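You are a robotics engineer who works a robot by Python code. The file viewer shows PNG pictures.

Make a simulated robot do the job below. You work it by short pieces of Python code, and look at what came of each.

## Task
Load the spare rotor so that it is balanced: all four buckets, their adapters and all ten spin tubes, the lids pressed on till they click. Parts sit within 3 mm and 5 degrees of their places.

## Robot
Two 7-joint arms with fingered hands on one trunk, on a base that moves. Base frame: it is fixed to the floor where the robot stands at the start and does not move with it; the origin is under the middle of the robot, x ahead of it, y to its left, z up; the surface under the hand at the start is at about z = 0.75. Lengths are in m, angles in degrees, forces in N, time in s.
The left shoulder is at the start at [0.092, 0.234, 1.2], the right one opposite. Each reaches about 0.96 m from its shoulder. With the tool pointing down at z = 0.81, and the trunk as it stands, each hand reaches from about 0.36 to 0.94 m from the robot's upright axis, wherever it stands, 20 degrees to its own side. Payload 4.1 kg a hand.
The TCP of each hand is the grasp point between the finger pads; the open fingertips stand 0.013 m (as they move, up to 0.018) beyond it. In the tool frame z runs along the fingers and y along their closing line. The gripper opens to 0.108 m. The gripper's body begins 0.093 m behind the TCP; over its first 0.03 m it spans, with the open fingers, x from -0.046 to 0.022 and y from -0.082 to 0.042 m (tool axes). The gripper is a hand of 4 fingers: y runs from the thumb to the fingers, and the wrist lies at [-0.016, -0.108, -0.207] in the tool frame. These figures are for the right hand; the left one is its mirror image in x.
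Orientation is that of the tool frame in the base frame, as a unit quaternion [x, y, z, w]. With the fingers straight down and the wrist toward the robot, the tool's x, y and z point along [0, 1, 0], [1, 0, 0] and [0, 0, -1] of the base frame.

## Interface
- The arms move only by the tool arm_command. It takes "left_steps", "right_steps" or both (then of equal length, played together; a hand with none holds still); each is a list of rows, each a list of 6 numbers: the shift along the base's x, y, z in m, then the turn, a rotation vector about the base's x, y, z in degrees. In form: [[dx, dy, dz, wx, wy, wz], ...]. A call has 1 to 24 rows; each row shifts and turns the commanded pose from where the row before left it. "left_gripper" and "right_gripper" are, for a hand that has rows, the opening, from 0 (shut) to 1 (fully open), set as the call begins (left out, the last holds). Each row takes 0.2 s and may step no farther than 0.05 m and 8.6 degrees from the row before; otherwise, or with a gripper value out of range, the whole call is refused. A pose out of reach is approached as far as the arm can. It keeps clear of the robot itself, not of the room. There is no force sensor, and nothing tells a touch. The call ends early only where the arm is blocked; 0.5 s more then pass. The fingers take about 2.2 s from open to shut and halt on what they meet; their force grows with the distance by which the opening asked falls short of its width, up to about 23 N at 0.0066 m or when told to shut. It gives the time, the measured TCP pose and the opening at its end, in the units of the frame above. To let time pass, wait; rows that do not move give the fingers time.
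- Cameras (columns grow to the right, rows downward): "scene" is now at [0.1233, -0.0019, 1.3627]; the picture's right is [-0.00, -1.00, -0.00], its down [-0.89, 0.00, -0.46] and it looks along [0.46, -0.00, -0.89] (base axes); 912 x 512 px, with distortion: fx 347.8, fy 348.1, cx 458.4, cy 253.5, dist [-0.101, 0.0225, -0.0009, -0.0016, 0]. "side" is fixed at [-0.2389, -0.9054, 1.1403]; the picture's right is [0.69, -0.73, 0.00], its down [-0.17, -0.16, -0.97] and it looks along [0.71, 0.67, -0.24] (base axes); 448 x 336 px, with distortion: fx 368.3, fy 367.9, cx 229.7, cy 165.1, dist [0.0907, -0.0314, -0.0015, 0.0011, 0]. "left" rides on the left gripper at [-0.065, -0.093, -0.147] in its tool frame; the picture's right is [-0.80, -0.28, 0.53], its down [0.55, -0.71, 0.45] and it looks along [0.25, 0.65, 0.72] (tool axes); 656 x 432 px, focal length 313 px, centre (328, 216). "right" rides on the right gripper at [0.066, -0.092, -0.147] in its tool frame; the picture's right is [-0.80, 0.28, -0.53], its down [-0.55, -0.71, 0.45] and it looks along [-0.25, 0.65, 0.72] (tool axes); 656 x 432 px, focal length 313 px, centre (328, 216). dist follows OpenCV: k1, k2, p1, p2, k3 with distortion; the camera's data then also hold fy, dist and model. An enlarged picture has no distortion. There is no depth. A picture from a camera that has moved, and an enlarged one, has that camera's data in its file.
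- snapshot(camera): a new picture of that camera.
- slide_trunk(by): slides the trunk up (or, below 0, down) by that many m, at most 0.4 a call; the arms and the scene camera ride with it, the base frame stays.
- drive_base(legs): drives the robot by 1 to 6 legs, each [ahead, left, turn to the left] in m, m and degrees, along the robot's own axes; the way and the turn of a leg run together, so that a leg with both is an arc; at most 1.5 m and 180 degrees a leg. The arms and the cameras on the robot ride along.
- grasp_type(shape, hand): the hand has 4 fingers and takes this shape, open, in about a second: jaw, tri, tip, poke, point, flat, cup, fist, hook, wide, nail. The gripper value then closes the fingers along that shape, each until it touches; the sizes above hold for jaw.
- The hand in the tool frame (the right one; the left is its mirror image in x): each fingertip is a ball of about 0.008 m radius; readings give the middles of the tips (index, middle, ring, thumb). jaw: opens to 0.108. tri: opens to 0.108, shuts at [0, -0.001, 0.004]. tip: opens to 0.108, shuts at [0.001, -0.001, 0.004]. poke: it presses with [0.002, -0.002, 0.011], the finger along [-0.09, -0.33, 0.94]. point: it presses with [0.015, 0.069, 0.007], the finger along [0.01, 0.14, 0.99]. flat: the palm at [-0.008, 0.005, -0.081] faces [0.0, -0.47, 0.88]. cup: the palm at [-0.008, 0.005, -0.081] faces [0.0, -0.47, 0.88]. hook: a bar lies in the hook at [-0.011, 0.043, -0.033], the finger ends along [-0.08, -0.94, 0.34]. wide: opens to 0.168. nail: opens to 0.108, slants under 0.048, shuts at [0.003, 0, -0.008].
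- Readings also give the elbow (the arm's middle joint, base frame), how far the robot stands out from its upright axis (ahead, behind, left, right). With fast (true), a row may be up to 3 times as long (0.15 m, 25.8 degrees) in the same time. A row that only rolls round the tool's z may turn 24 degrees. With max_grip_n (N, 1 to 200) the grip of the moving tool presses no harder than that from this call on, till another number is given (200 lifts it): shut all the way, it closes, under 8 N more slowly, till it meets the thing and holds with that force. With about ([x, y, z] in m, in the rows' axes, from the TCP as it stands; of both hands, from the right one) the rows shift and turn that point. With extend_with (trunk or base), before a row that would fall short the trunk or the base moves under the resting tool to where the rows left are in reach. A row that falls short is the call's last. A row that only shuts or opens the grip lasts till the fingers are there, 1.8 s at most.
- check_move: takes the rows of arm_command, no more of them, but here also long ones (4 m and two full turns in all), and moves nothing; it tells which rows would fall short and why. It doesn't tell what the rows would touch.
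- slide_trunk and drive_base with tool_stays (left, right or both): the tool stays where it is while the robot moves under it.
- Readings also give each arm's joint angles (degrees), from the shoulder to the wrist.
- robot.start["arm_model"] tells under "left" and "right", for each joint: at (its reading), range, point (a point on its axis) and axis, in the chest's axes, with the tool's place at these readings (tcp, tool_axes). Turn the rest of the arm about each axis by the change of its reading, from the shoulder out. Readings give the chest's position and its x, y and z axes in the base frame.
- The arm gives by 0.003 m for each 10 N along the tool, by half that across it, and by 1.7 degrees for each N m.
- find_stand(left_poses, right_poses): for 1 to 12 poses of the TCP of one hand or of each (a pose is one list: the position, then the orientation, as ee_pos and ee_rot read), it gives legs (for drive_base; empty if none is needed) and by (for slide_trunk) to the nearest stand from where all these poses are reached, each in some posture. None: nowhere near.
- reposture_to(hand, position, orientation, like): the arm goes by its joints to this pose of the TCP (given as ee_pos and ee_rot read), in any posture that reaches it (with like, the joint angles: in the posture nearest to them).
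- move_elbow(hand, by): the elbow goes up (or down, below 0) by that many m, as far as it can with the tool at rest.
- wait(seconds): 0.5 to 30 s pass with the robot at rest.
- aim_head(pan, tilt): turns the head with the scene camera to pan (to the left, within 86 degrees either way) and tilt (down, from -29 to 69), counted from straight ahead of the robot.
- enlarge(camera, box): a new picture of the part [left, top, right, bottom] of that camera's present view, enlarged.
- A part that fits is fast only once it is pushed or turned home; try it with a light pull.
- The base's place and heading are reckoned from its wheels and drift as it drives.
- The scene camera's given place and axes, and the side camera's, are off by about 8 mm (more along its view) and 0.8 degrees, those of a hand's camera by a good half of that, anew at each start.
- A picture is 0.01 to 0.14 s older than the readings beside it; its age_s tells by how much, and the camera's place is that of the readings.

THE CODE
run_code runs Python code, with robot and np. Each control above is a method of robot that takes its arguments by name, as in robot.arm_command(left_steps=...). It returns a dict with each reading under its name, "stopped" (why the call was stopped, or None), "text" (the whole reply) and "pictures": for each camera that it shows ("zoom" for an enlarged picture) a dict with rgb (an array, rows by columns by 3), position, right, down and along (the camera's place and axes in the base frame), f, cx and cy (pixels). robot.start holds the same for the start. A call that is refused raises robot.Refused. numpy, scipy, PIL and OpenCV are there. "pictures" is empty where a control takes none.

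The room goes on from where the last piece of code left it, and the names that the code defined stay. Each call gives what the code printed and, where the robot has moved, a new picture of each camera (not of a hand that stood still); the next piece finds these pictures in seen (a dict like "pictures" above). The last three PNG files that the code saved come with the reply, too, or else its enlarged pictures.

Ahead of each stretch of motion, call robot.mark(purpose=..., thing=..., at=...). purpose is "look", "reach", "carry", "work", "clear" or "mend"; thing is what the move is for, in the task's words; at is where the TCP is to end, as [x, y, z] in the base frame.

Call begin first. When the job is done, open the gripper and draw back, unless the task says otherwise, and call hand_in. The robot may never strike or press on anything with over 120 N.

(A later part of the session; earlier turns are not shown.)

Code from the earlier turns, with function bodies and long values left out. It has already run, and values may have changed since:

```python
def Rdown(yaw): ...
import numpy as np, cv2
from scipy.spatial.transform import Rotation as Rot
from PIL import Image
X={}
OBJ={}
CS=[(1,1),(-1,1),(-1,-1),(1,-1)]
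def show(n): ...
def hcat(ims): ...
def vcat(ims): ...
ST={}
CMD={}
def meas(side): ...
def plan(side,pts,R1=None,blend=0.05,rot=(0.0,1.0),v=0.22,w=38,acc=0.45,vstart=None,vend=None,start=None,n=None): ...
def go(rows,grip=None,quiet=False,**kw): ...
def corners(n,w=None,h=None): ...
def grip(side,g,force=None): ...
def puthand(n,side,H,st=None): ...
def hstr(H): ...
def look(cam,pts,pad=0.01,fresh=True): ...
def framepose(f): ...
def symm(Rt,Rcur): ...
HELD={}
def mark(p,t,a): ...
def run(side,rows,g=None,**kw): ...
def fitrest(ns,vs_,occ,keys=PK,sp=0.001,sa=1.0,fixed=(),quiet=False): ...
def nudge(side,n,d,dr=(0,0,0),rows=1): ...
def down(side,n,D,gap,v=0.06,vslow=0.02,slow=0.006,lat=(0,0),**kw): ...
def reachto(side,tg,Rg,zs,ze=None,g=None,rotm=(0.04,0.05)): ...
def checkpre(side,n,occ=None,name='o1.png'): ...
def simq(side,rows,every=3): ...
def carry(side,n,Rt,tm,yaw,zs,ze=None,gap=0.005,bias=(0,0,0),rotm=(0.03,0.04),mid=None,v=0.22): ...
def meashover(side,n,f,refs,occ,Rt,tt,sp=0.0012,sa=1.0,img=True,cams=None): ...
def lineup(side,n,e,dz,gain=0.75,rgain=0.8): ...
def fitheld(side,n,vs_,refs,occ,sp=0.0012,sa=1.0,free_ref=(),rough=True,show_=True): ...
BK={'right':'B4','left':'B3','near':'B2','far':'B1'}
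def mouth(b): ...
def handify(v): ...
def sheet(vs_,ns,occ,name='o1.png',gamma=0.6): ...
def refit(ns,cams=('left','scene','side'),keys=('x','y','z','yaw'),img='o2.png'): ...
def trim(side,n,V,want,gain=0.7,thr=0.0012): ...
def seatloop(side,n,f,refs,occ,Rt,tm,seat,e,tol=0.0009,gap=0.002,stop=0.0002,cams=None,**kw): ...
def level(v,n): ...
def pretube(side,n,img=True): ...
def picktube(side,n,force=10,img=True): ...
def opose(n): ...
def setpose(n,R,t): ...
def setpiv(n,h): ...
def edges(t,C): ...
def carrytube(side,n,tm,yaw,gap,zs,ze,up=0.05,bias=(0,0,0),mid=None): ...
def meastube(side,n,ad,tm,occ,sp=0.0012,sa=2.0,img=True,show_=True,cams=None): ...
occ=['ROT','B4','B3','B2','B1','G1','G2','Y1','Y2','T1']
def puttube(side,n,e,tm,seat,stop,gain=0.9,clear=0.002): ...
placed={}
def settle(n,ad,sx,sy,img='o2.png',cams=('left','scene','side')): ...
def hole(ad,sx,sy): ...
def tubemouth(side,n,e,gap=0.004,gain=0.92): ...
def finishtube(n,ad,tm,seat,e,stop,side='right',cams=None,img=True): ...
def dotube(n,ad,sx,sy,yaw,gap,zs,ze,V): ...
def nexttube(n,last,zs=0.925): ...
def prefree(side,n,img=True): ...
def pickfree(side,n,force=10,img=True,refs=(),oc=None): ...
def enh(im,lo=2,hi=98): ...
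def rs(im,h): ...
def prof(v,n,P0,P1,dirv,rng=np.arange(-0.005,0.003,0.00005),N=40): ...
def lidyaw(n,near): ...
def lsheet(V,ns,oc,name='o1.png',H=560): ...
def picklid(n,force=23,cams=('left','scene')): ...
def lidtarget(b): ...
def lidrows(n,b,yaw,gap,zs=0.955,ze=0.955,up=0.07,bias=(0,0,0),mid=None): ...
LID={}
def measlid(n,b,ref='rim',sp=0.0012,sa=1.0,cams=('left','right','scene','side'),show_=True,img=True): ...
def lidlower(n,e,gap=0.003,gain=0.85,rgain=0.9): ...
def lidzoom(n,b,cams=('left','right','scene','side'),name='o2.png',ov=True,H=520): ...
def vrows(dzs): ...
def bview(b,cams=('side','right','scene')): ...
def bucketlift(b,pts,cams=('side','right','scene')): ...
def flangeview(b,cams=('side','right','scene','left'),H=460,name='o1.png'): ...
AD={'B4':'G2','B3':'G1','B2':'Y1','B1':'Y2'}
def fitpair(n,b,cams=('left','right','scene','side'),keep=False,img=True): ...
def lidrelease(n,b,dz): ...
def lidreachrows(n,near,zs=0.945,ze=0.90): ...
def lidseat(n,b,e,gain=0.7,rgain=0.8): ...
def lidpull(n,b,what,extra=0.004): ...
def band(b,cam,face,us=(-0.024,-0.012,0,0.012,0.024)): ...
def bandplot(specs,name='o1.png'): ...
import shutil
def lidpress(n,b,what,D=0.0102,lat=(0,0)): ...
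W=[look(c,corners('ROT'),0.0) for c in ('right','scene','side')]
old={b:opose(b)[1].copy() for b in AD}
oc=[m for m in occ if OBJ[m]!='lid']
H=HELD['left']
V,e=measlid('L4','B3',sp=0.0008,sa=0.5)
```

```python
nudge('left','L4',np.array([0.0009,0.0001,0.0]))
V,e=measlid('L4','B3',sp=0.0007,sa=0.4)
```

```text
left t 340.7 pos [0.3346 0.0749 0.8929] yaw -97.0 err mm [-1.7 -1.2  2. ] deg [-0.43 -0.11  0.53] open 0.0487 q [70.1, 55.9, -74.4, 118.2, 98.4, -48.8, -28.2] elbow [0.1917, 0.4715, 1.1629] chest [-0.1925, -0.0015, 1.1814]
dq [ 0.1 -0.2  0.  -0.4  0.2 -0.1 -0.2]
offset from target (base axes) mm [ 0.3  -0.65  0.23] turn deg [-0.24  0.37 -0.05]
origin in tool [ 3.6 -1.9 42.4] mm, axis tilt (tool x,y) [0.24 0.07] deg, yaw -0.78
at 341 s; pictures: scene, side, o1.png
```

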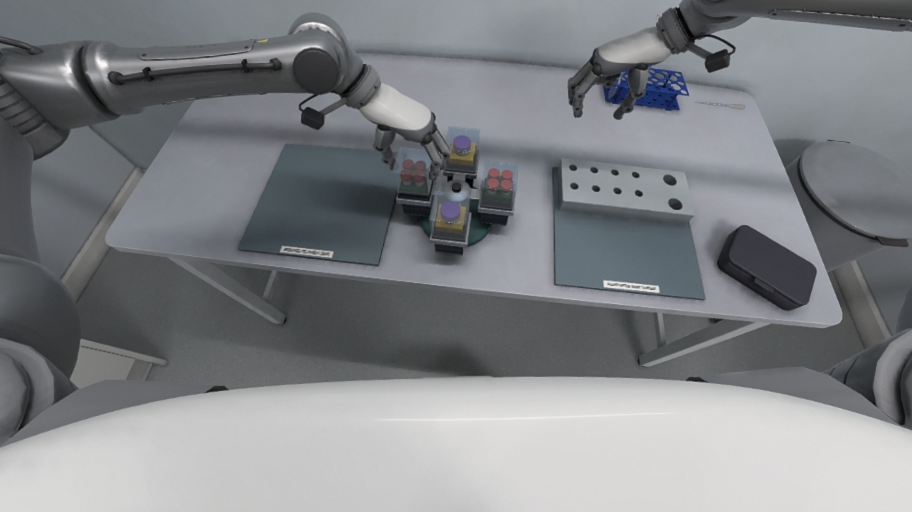

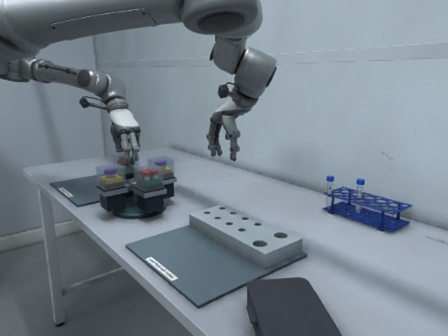

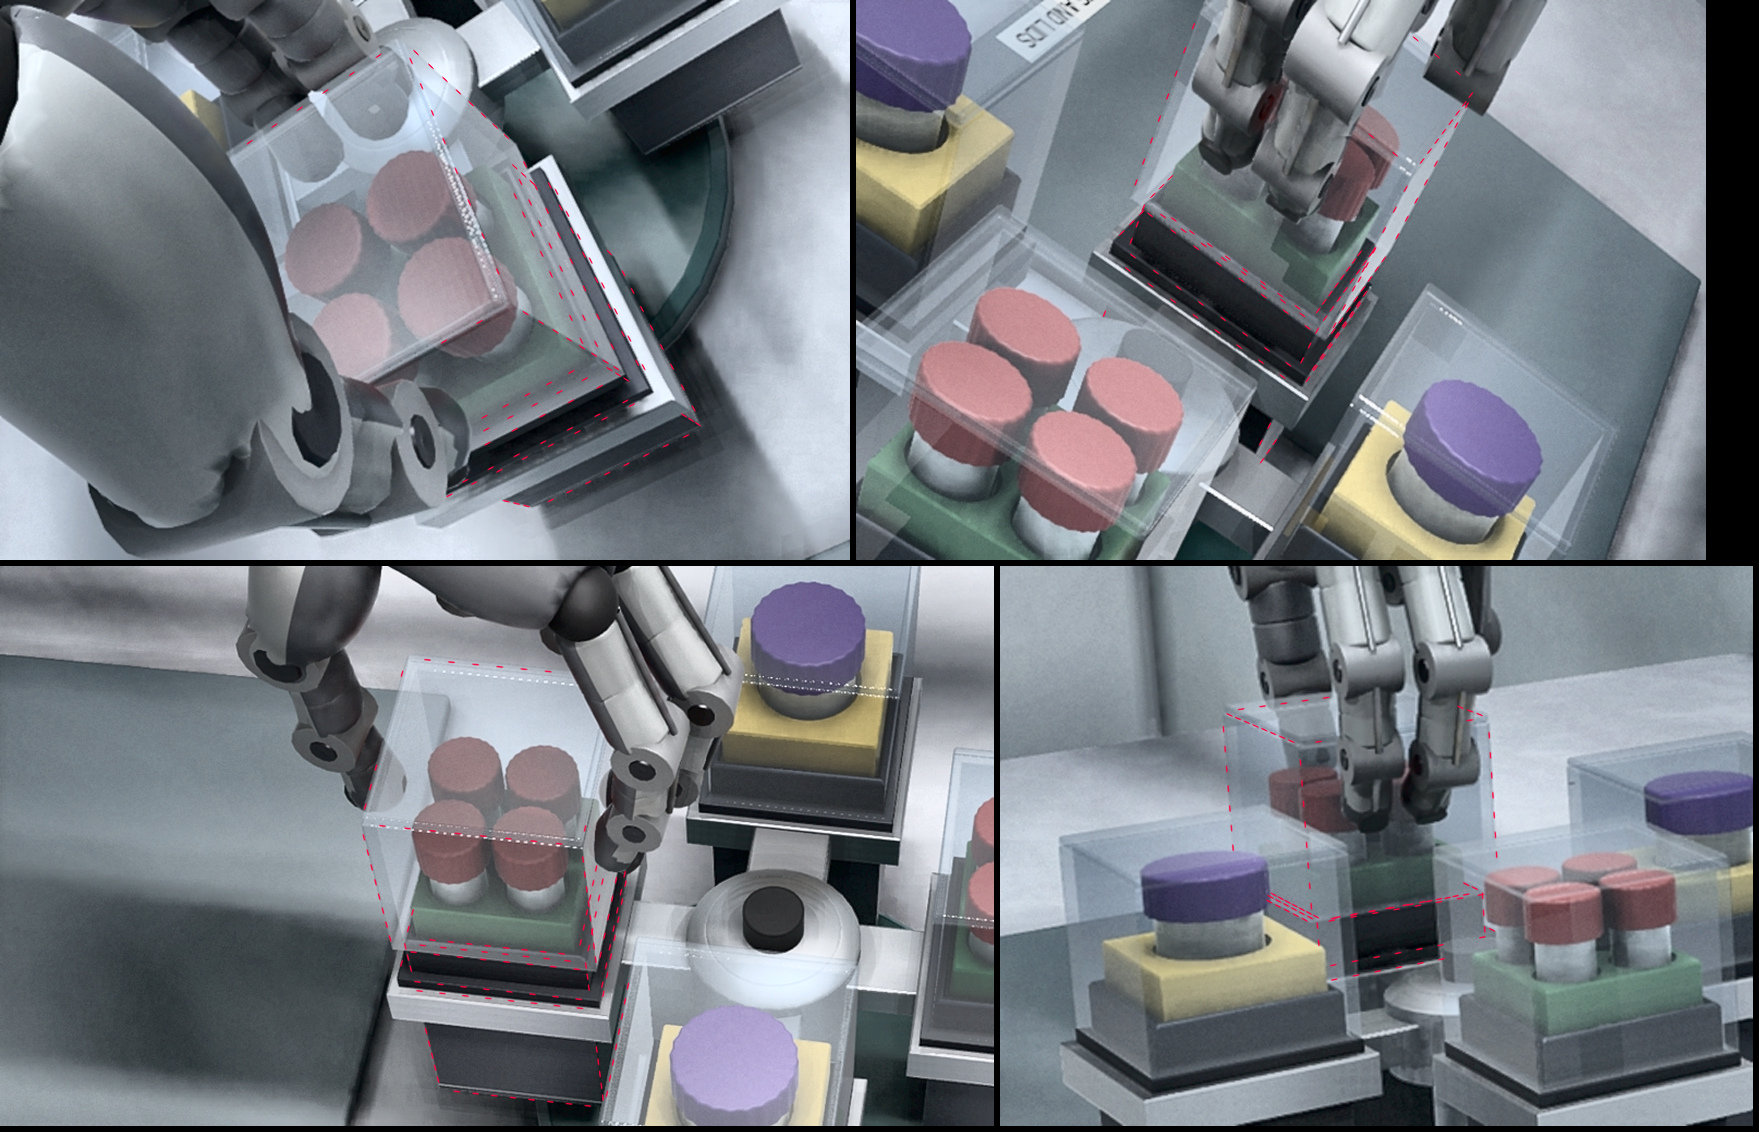

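```python
Rt,tm,seat=lidtarget('B3'); R0,t0=opose('L4'); D=t0[2]-seat[2]
rows=vrows(-D*np.array([0.06,0.14,0.22,0.24,0.2,0.14])); rows[0,1]=0.0003
go({'left':rows}); print(ST['left_fingertips'])
setpose('L4',R0,t0+[0,0.0004,-D])
V,e=measlid('L4','B3',ref='seat',sp=0.001,sa=0.5)
```

```text
left t 342.4 pos [0.3364 0.077  0.8784] yaw -97.5 err mm [0.1 0.6 1.1] deg [-0.3   0.11  0.08] open 0.0488 q [69.1, 55.2, -74.8, 117.3, 97.9, -48.6, -29.5] elbow [0.1934, 0.473, 1.1569] chest [-0.1929, -0.0015, 1.1814]
[[-0.01, 0.0332, 0.0035], [0.0082, 0.0327, 0.004], [0.0265, -0.005, -0.0701], [0.0036, -0.0364, 0.0035]]
offset from target (base axes) mm [0.06 0.08 1.16] turn deg [-0.04  1.13 -0.7 ]
origin in tool [ 1.9 -0.3 40.3] mm, axis tilt (tool x,y) [0.79 0.07] deg, yaw -0.97
at 342 s; pictures: scene, left, side, o1.png
```

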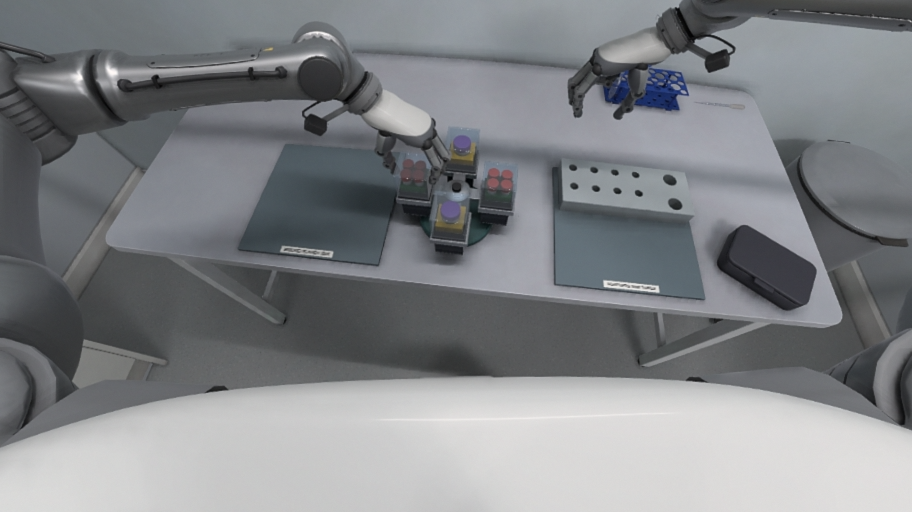

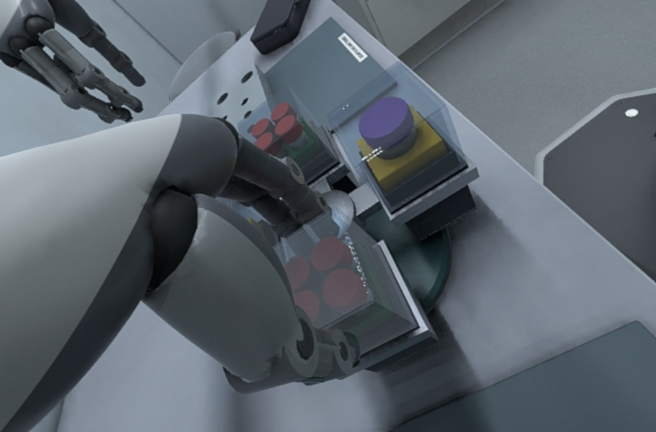

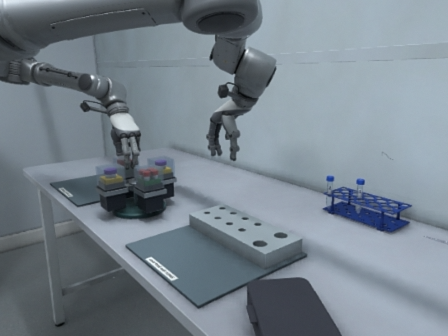

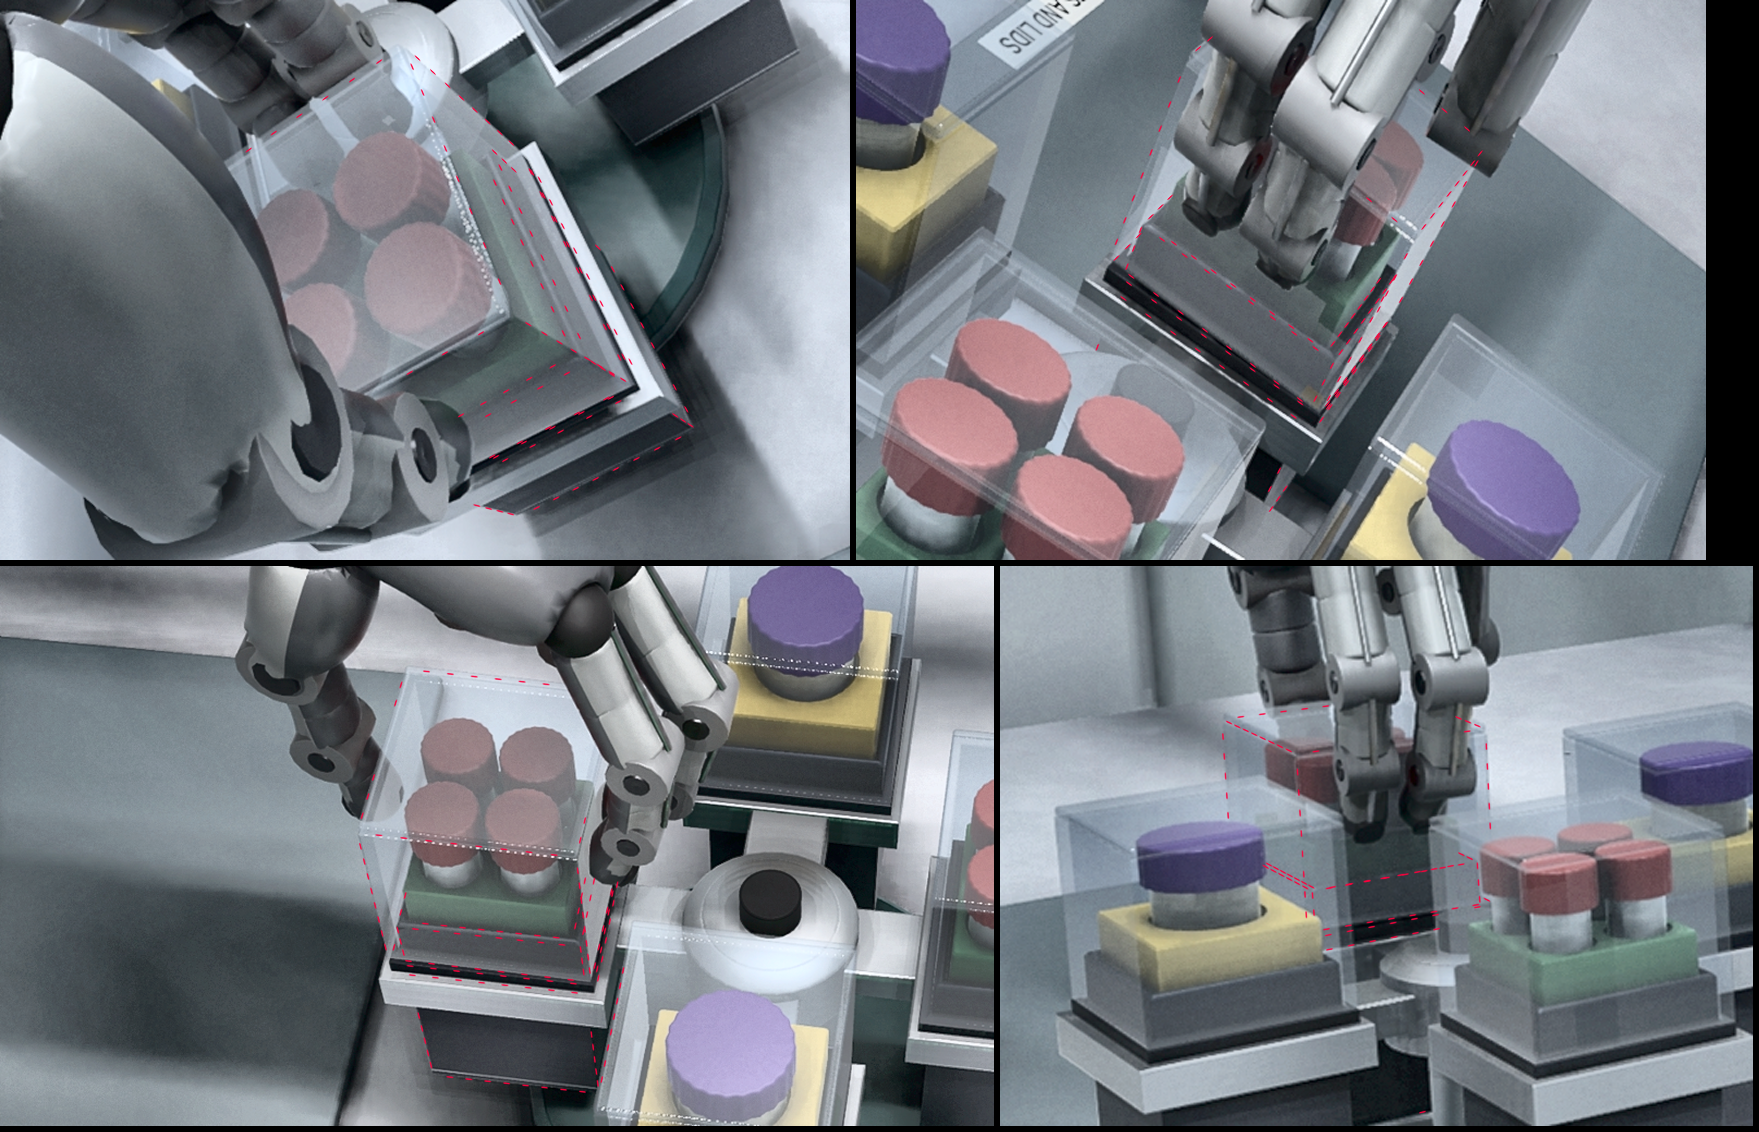

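```python
W=lidpress('L4','B3','fourth',D=0.0108)
```

```text
left t 343.9 pos [0.335  0.0751 0.877 ] yaw -97.5 err mm [-1.3 -1.3 10.5] deg [-0.32 -0.23  0.08] open 0.0498 q [68.7, 54.9, -74.9, 117.0, 97.4, -48.4, -29.6] elbow [0.192, 0.4714, 1.1551] chest [-0.1957, 0.0008, 1.183]
[[-0.0102, 0.0322, 0.0041], [0.0082, 0.0327, 0.004], [0.0265, -0.005, -0.0701], [0.0036, -0.0364, 0.0035]] None
lid on bucket mm [ 0.05 -0.14 -0.52] deg [-0.2  -0.7  -0.28] | flange corners over frame mm [749.7 749.8 749.9 749.8] bucket tilt [-0.12  0.13  0.  ]
at 344 s; pictures: scene, side, o1.png
```

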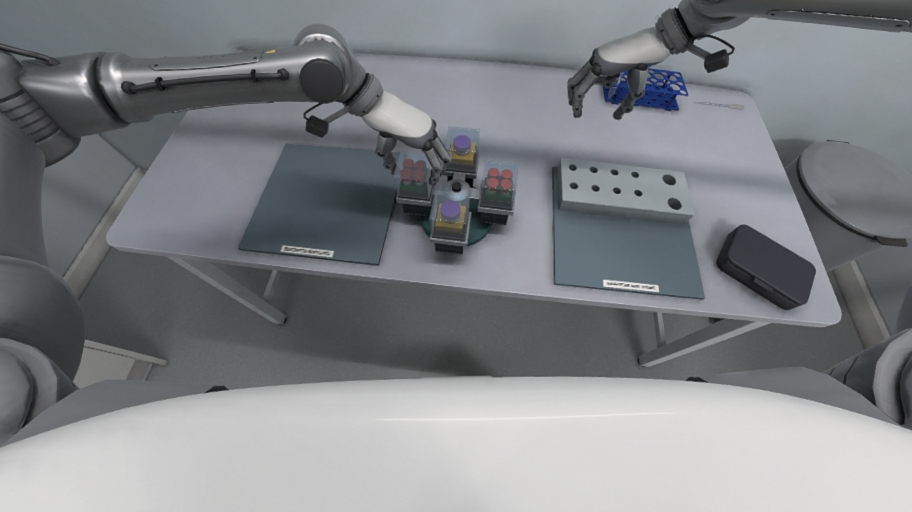

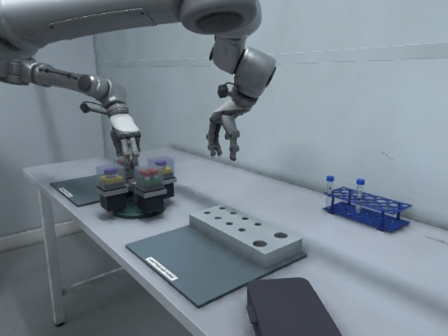

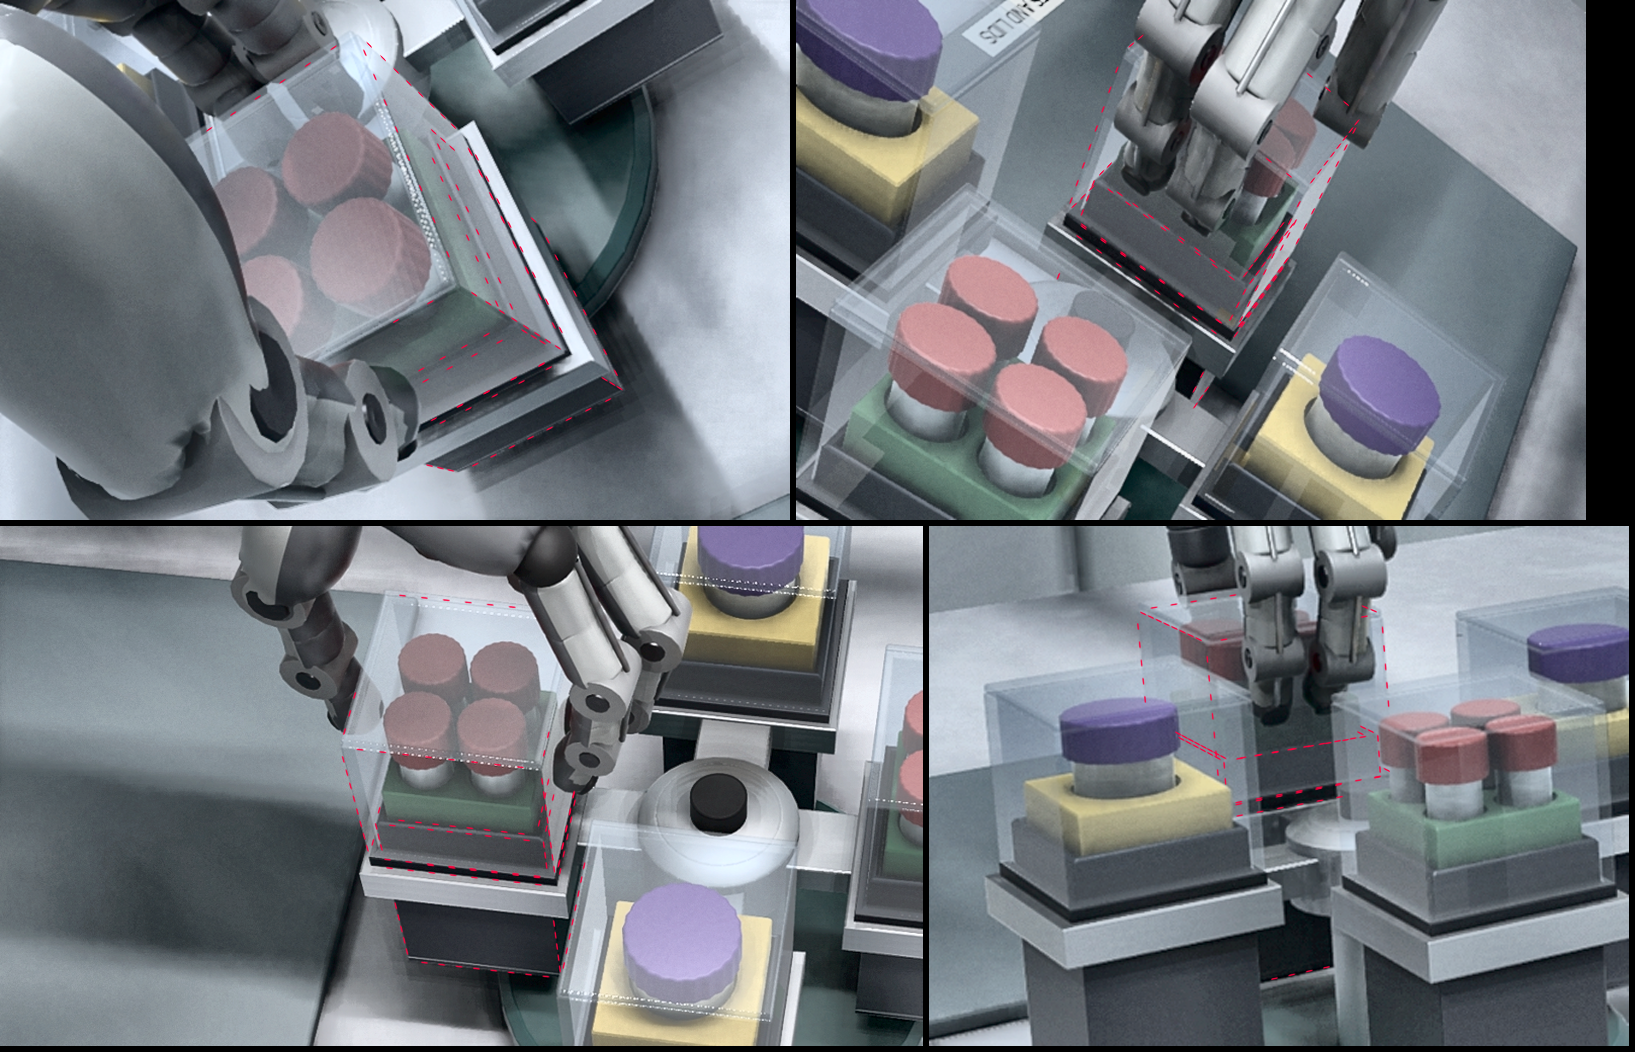

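```python
lidpull('L4','B3','fourth',extra=0.0045)
bandplot([('B3','scene',(-1,0,0)),('B3','right',(0,-1,0)),('B3','side',(0,-1,0),(-0.016,-0.01,-0.004,0.002,0.008))],'o3.png')
```

```text
left t 345.2 pos [0.3344 0.0757 0.8813] yaw -97.3 err mm [-1.9 -0.7 -0.2] deg [-0.55 -0.1   0.19] open 0.0494 q [68.8, 55.6, -74.4, 117.8, 97.6, -48.6, -29.2] elbow [0.1887, 0.4744, 1.1546] chest [-0.193, -0.0011, 1.1822]
[[-0.0093, 0.0326, 0.0041], [0.0082, 0.0327, 0.004], [0.0265, -0.005, -0.0701], [0.0036, -0.0364, 0.0035]] None
lid on bucket mm [-0.08 -0.02 -0.13] deg [ 0.24 -0.43 -0.39] | flange corners over frame mm [752.  752.  752.8 752.8] bucket tilt [-0.78  0.03  0.  ]
at 345 s; pictures: scene, left, side, o1.png, o2.png, o3.png
```

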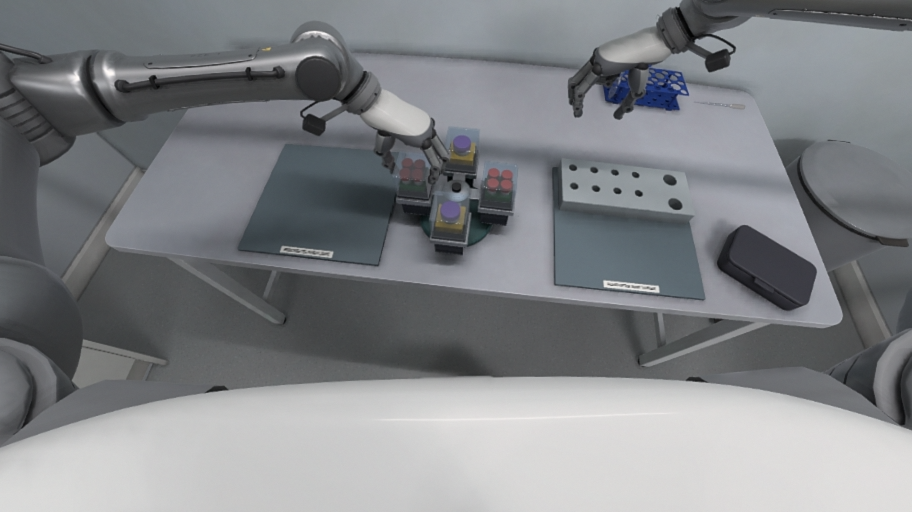

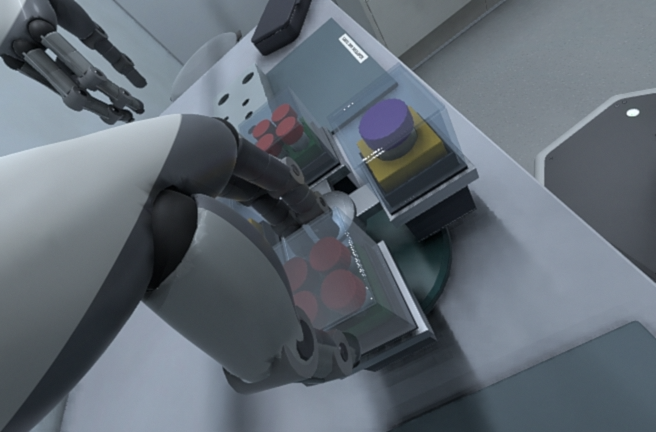

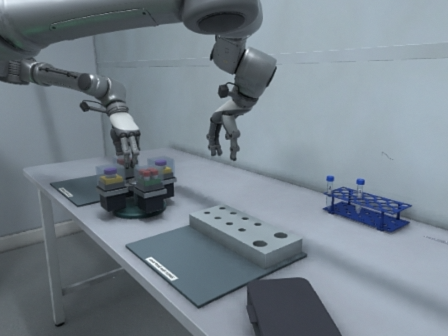

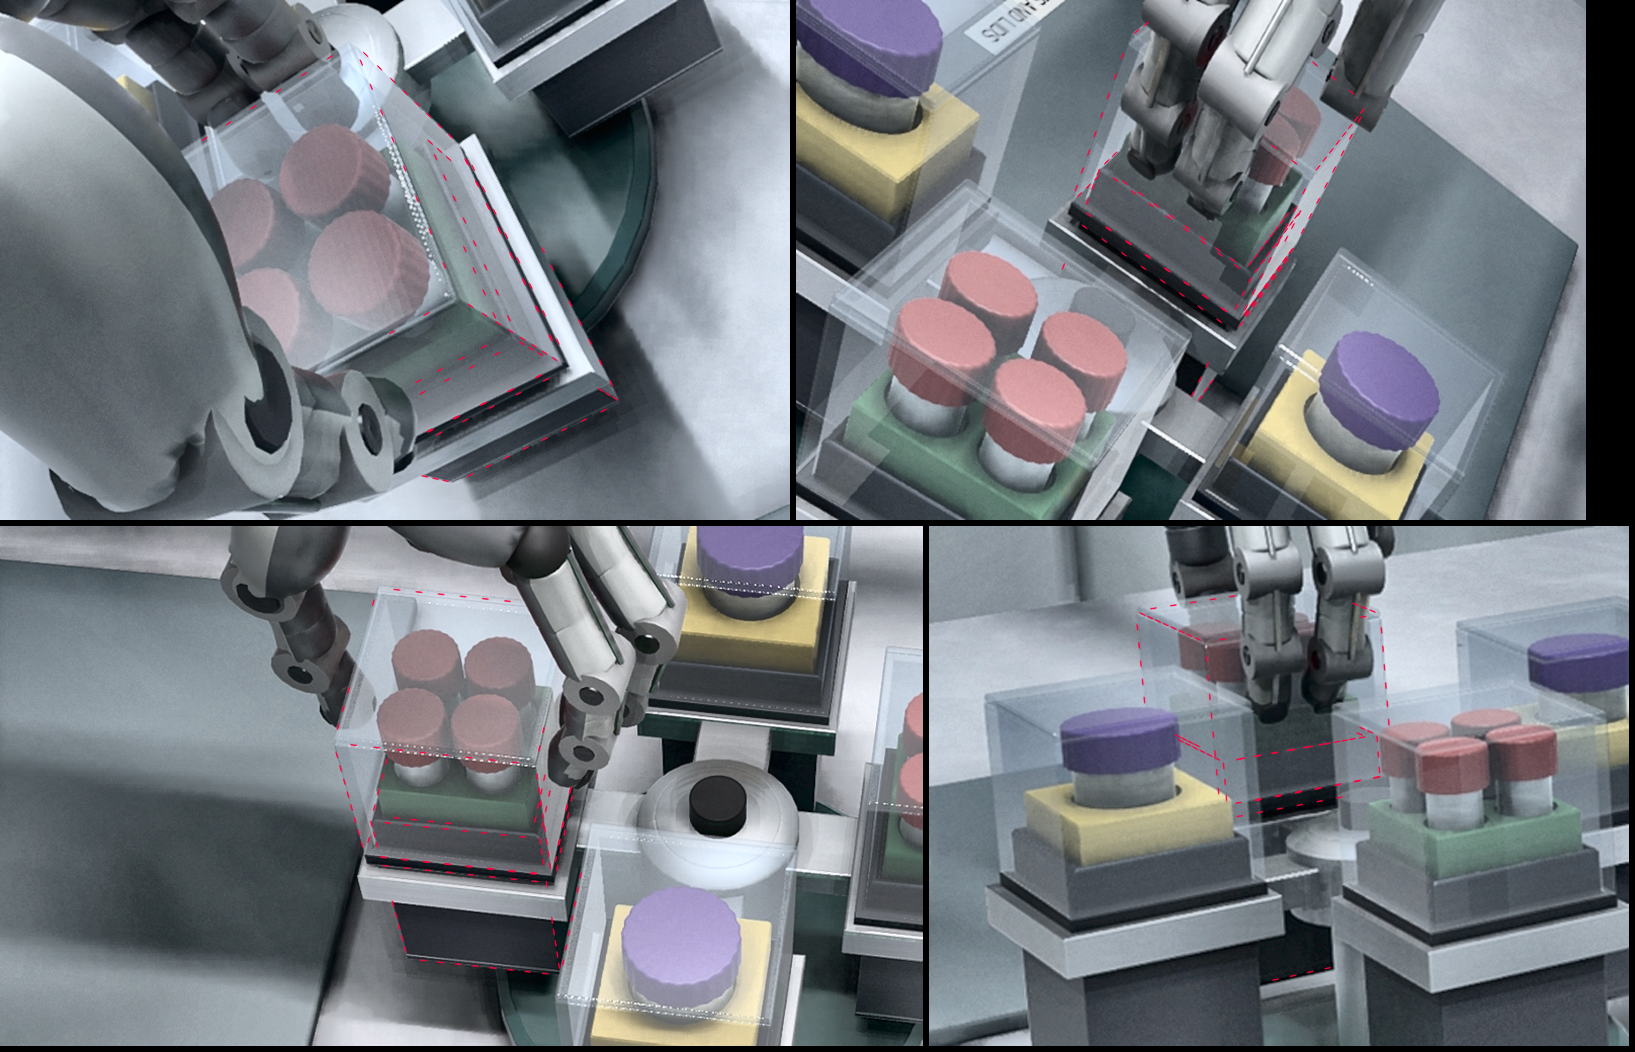

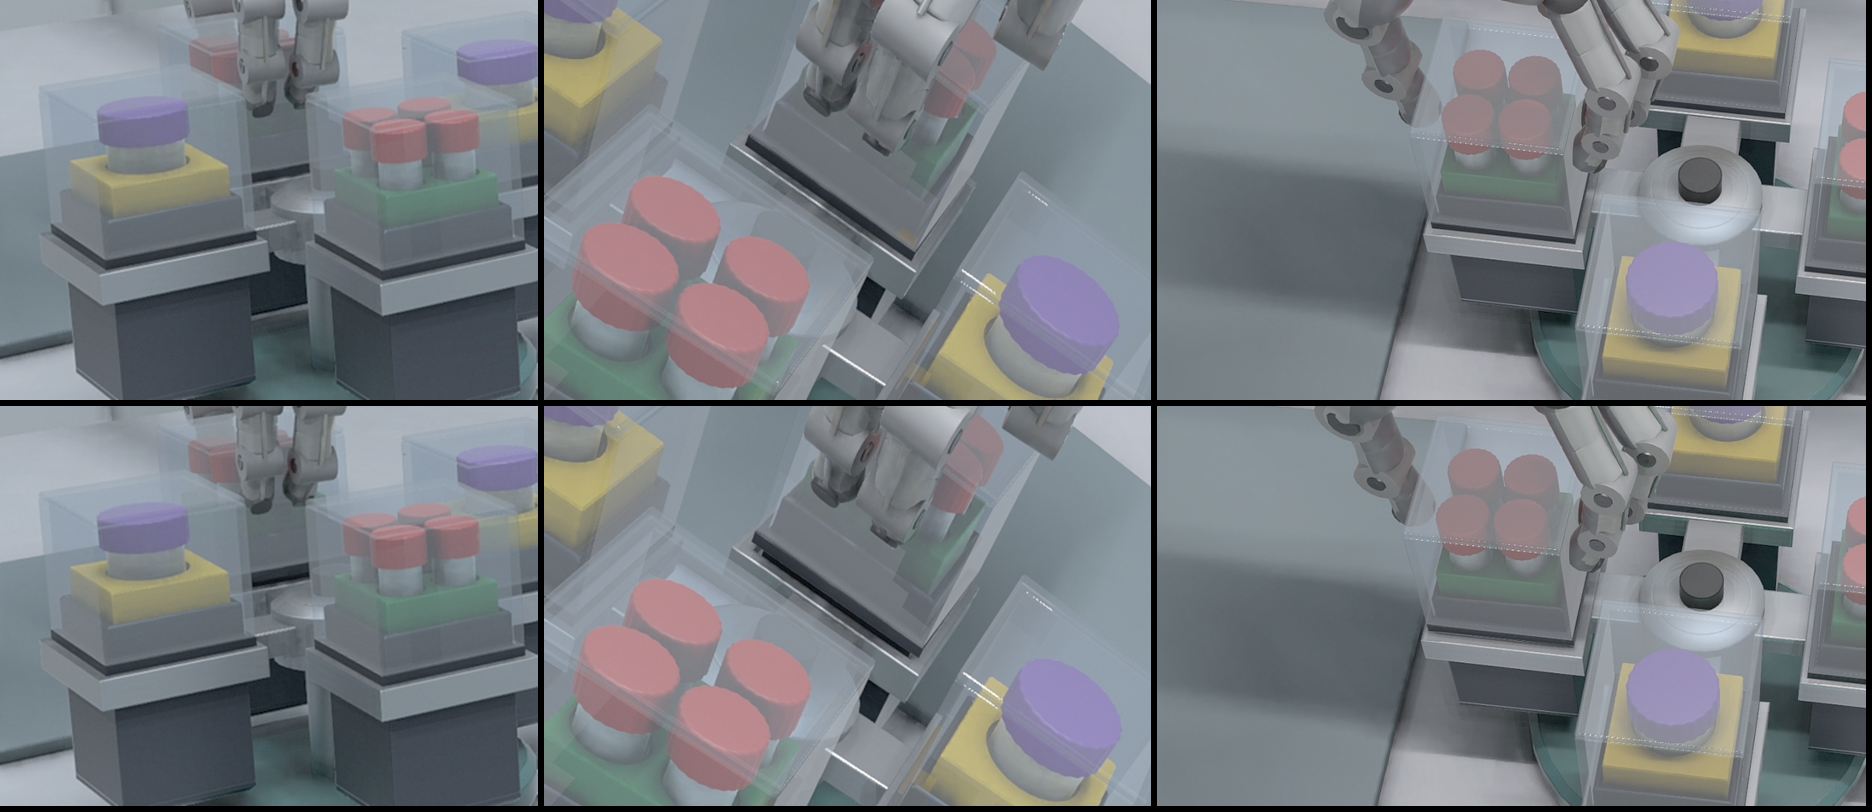

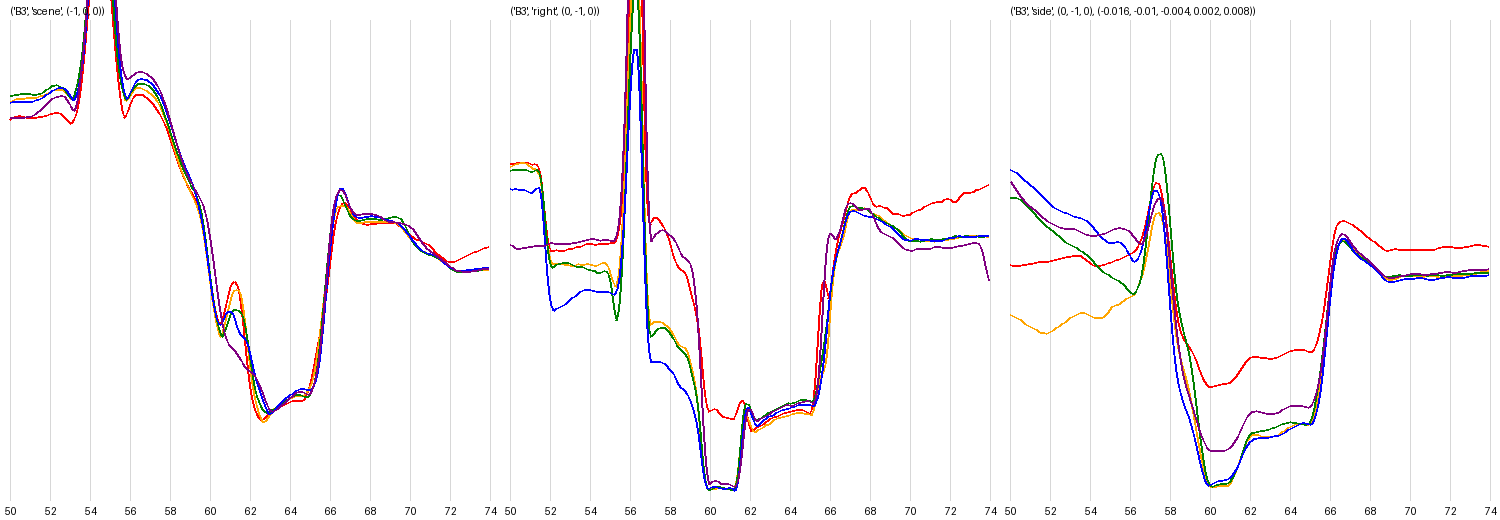

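```python
go({'left':vrows([-0.0024,-0.0016])})
p0=CMD['left'][0]; park=np.array([0.39,0.27,0.965])
mark('clear','lid on the left bucket',park)
grip('left',0.08/0.108)
Rt,tm,seat=lidtarget('B3'); setpose('L4',Rt,seat-[0,0,0.0004]); LID['B3']='L4'; occ.append('L4')
rows=plan('left',[[p0[0],p0[1],0.955],park],Rdown(-85),blend=[(0.04,0.07)],rot=('m',0.04,0.01),vstart=(0.1,0.01))
run('left',rows)
W=[look(c,np.vstack([corners('ROT'),corners('ROT')+[0,0,0.06]]),0.005) for c in ('left','right','scene','side')]
ims=[rs((255*(w['rgb']/255.)**0.7).astype(np.uint8),560) for w in W]
Image.fromarray(vcat([hcat(ims[:2]),hcat(ims[2:])])).save('o1.png')
```

```text
left t 346.1 pos [0.3354 0.076  0.8787] yaw -97.3 err mm [-0.9 -0.4  1.2] deg [-0.2  -0.13  0.19] open 0.0494 q [69.9, 55.5, -75.9, 117.7, 97.9, -47.6, -29.2] elbow [0.193, 0.4741, 1.1613] chest [-0.1923, -0.0001, 1.1801]
t 347.5 open 0.0792 [[-0.0096, 0.0467, 0.0037], [0.0108, 0.0482, 0.0039], [0.0269, -0.0067, -0.0603], [0.0055, -0.0474, 0.0031]] [0.3356 0.0764 0.8789]
left t 350.4 pos [0.3898 0.2695 0.9673] yaw -85.0 err mm [-0.2 -0.5  2.3] deg [-0.    0.    0.04] open 0.0797 q [67.6, 75.6, -64.2, 108.5, 118.1, -58.8, -45.8] elbow [0.1036, 0.5556, 1.2179] chest [-0.1913, 0.0003, 1.1848]
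at 350 s; pictures: scene, left, side, o1.png
```

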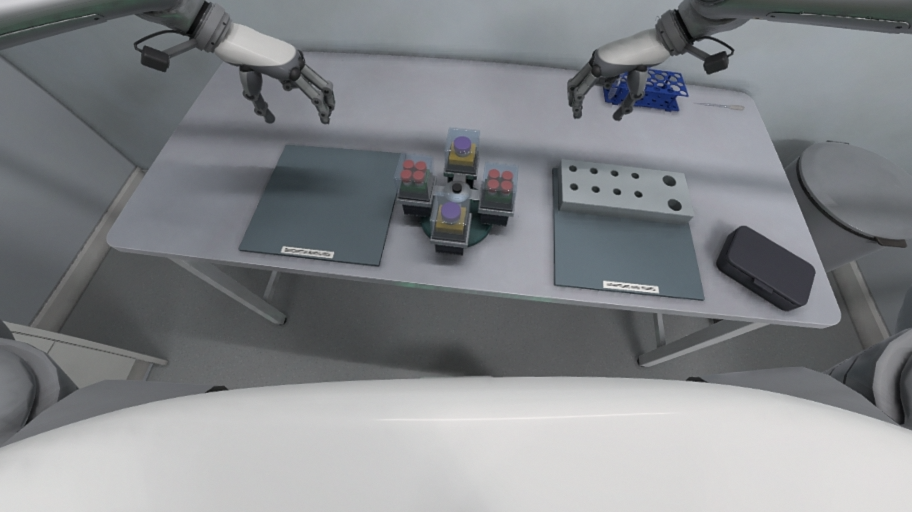

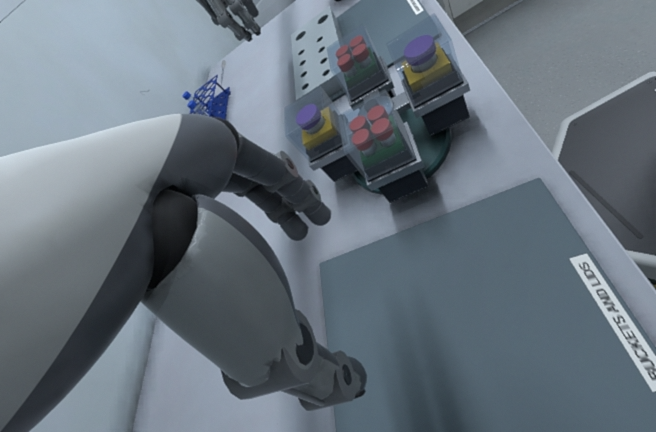

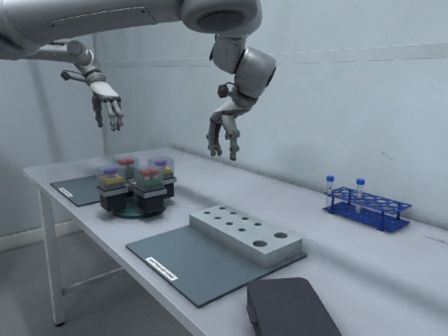

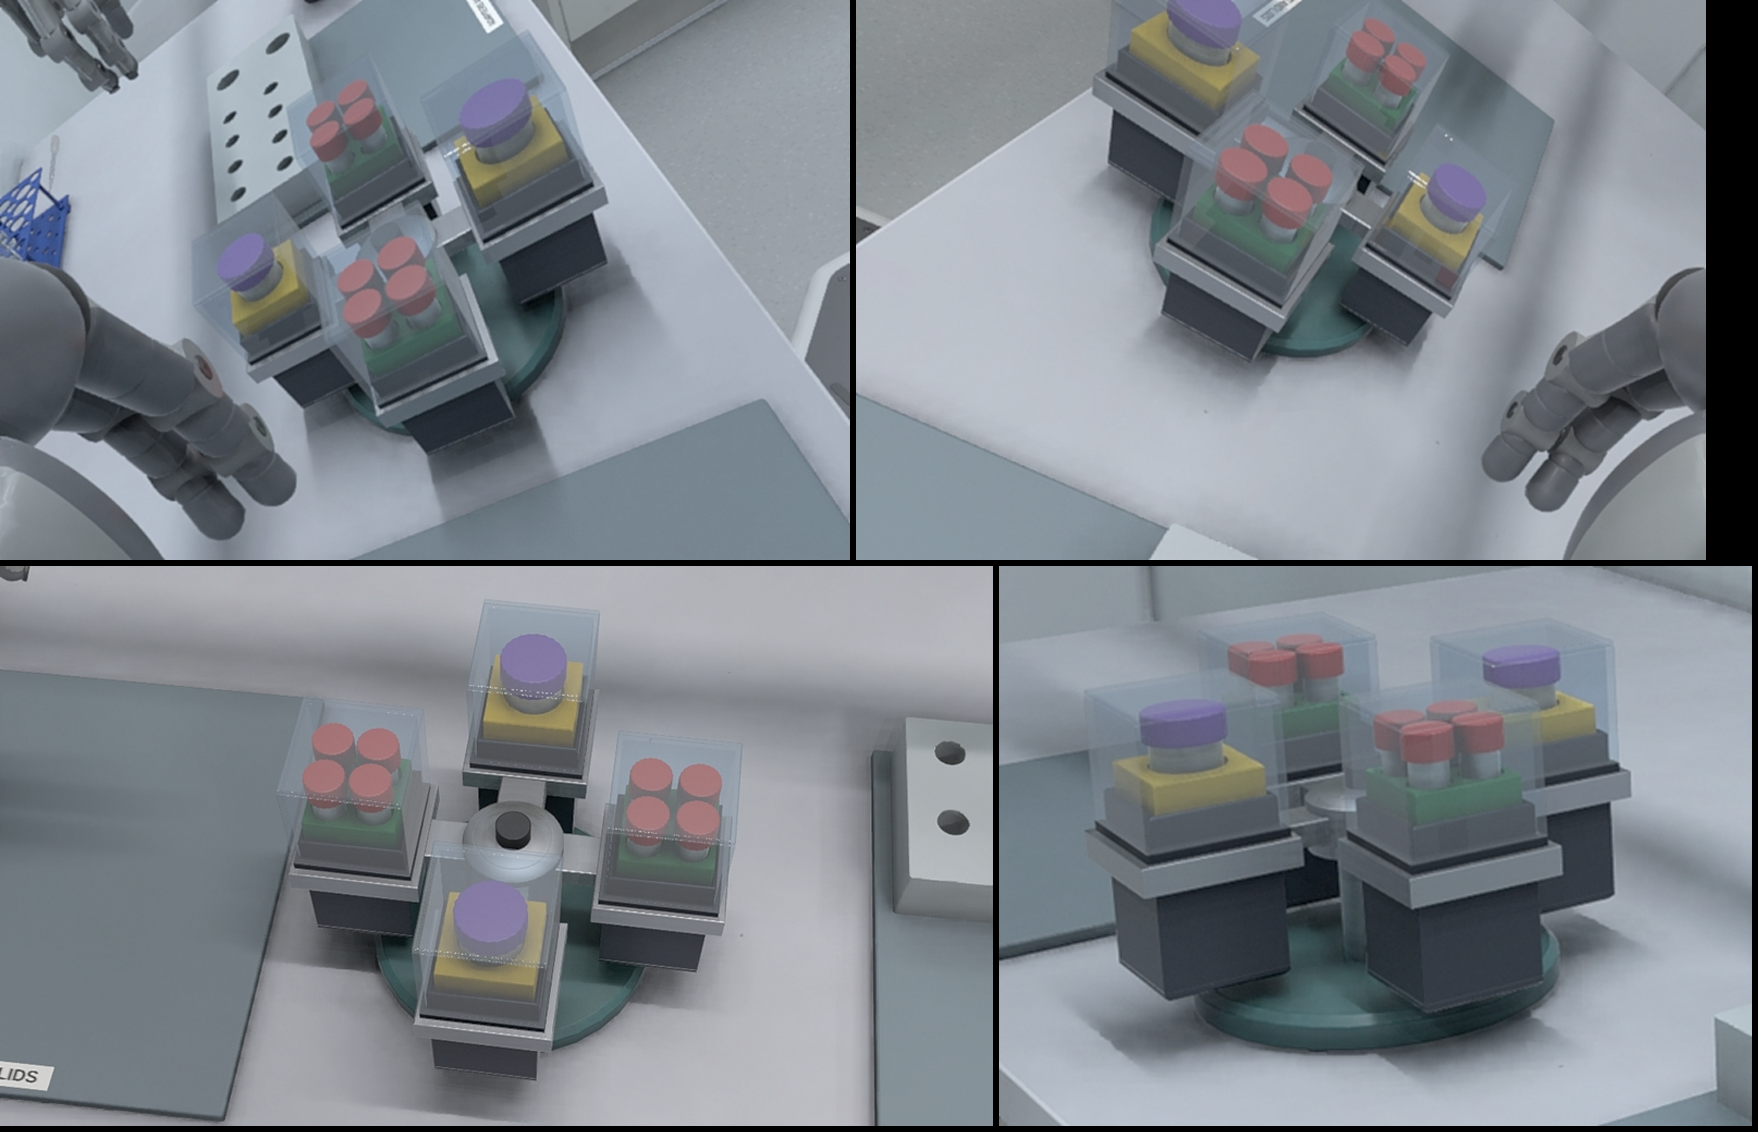

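```python
for f,b in BK.items():
    n=LID[b]; Rt,tm,seat=lidtarget(b); setpose(n,Rt,seat-[0,0,0.0004])
    print(f,end=': '); W=fitpair(n,b,keep=True,img=False)
    Rf,tf=framepose(f); Rb,tb=opose(b); c=tb+Rb[:,2]*X['bucket:zf0']
    print('    bucket in frame mm',((c-tf)*1e3).round(1),'deg',np.degrees(Rot.from_matrix(symm(Rb,Rf)@Rf.T).as_rotvec()).round(1))
oc=[m for m in occ if OBJ[m]!='lid']; inner=[m for m in oc if OBJ[m] in('red','purple','green','yellow')]
W=[]
for b in AD:
    R,t=opose(b); pts=np.array([(a*0.033,c*0.033,z) for a,c in CS for z in (0.04,0.118)])@R.T+t
    W=[look(c,pts,0.003) for c in ('left','right','scene','side')]
    ms=[AD[b]]+[m for m in placed if placed[m][0]==AD[b]]
    fitrest(ms,W,oc,keys=('x','y','z'),fixed=['ROT']+list(AD),quiet=True)
    print(b,AD[b],'in bucket mm',((opose(AD[b])[1]-opose(b)[1])*1e3).round(1),{m:((opose(m)[1]-hole(*placed[m])[2])*1e3).round(1).tolist() for m in ms[1:]})
print(ST['left_opening'],ST['right_opening'],meas('left')[0],meas('right')[0])
```

```text
right: lid on bucket mm [ 0.    0.03 -1.29] deg [-0.2  0.2 -0.1] | flange corners over frame mm [750.2 750.  749.8 750. ] bucket tilt [ 0.18 -0.24  0.  ]
    bucket in frame mm [-0.5  0.9  0.4] deg [ 0.2 -0.2  0.2]
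left: lid on bucket mm [ 0.13 -0.06 -1.02] deg [-0.05 -0.37 -0.69] | flange corners over frame mm [749.8 749.8 749.9 749.9] bucket tilt [-0.09 -0.03  0.  ]
    bucket in frame mm [0.7 0.5 0.2] deg [-0.1 -0.   0. ]
near: lid on bucket mm [ 0.36 -0.08 -0.76] deg [-0.13 -0.99  0.09] | flange corners over frame mm [750.  750.2 750.  749.8] bucket tilt [ 0.16 -0.18  0.  ]
    bucket in frame mm [0.8 0.4 0.4] deg [ 0.2 -0.2  0. ]
far: lid on bucket mm [-0.01 -0.13 -1.11] deg [-0.39  0.04  0.02] | flange corners over frame mm [750.  749.9 749.9 750. ] bucket tilt [-0.01 -0.08  0.  ]
    bucket in frame mm [-0.8 -0.2  0.3] deg [-0.  -0.1  0.1]
B4 G2 in bucket mm [-0.7 -0.4  3.7] {'T3': [0.4, 0.5, 0.0], 'T7': [-0.4, 0.1, 0.0], 'T4': [-0.2, -0.5, -0.0], 'T8': [-0.1, -0.7, 0.0]}
B3 G1 in bucket mm [-0.3  0.1  3.7] {'T1': [-0.1, 0.6, 0.2], 'T5': [-0.7, 0.3, 0.2], 'T2': [-0.2, 0.9, 0.2], 'T6': [0.1, 0.4, 0.2]}
B2 Y1 in bucket mm [-0.  -0.5  3.7] {'P2': [-0.7, -0.1, -0.0]}
B1 Y2 in bucket mm [-0.6 -0.1  3.9] {'P1': [0.4, 0.5, -0.0]}
0.0797 0.0556 [0.3898 0.2695 0.9673] [ 0.4238 -0.257   0.943 ]
at 350 s; pictures: 1600_zoom.png, 1602_zoom.png, 1604_zoom.png
```

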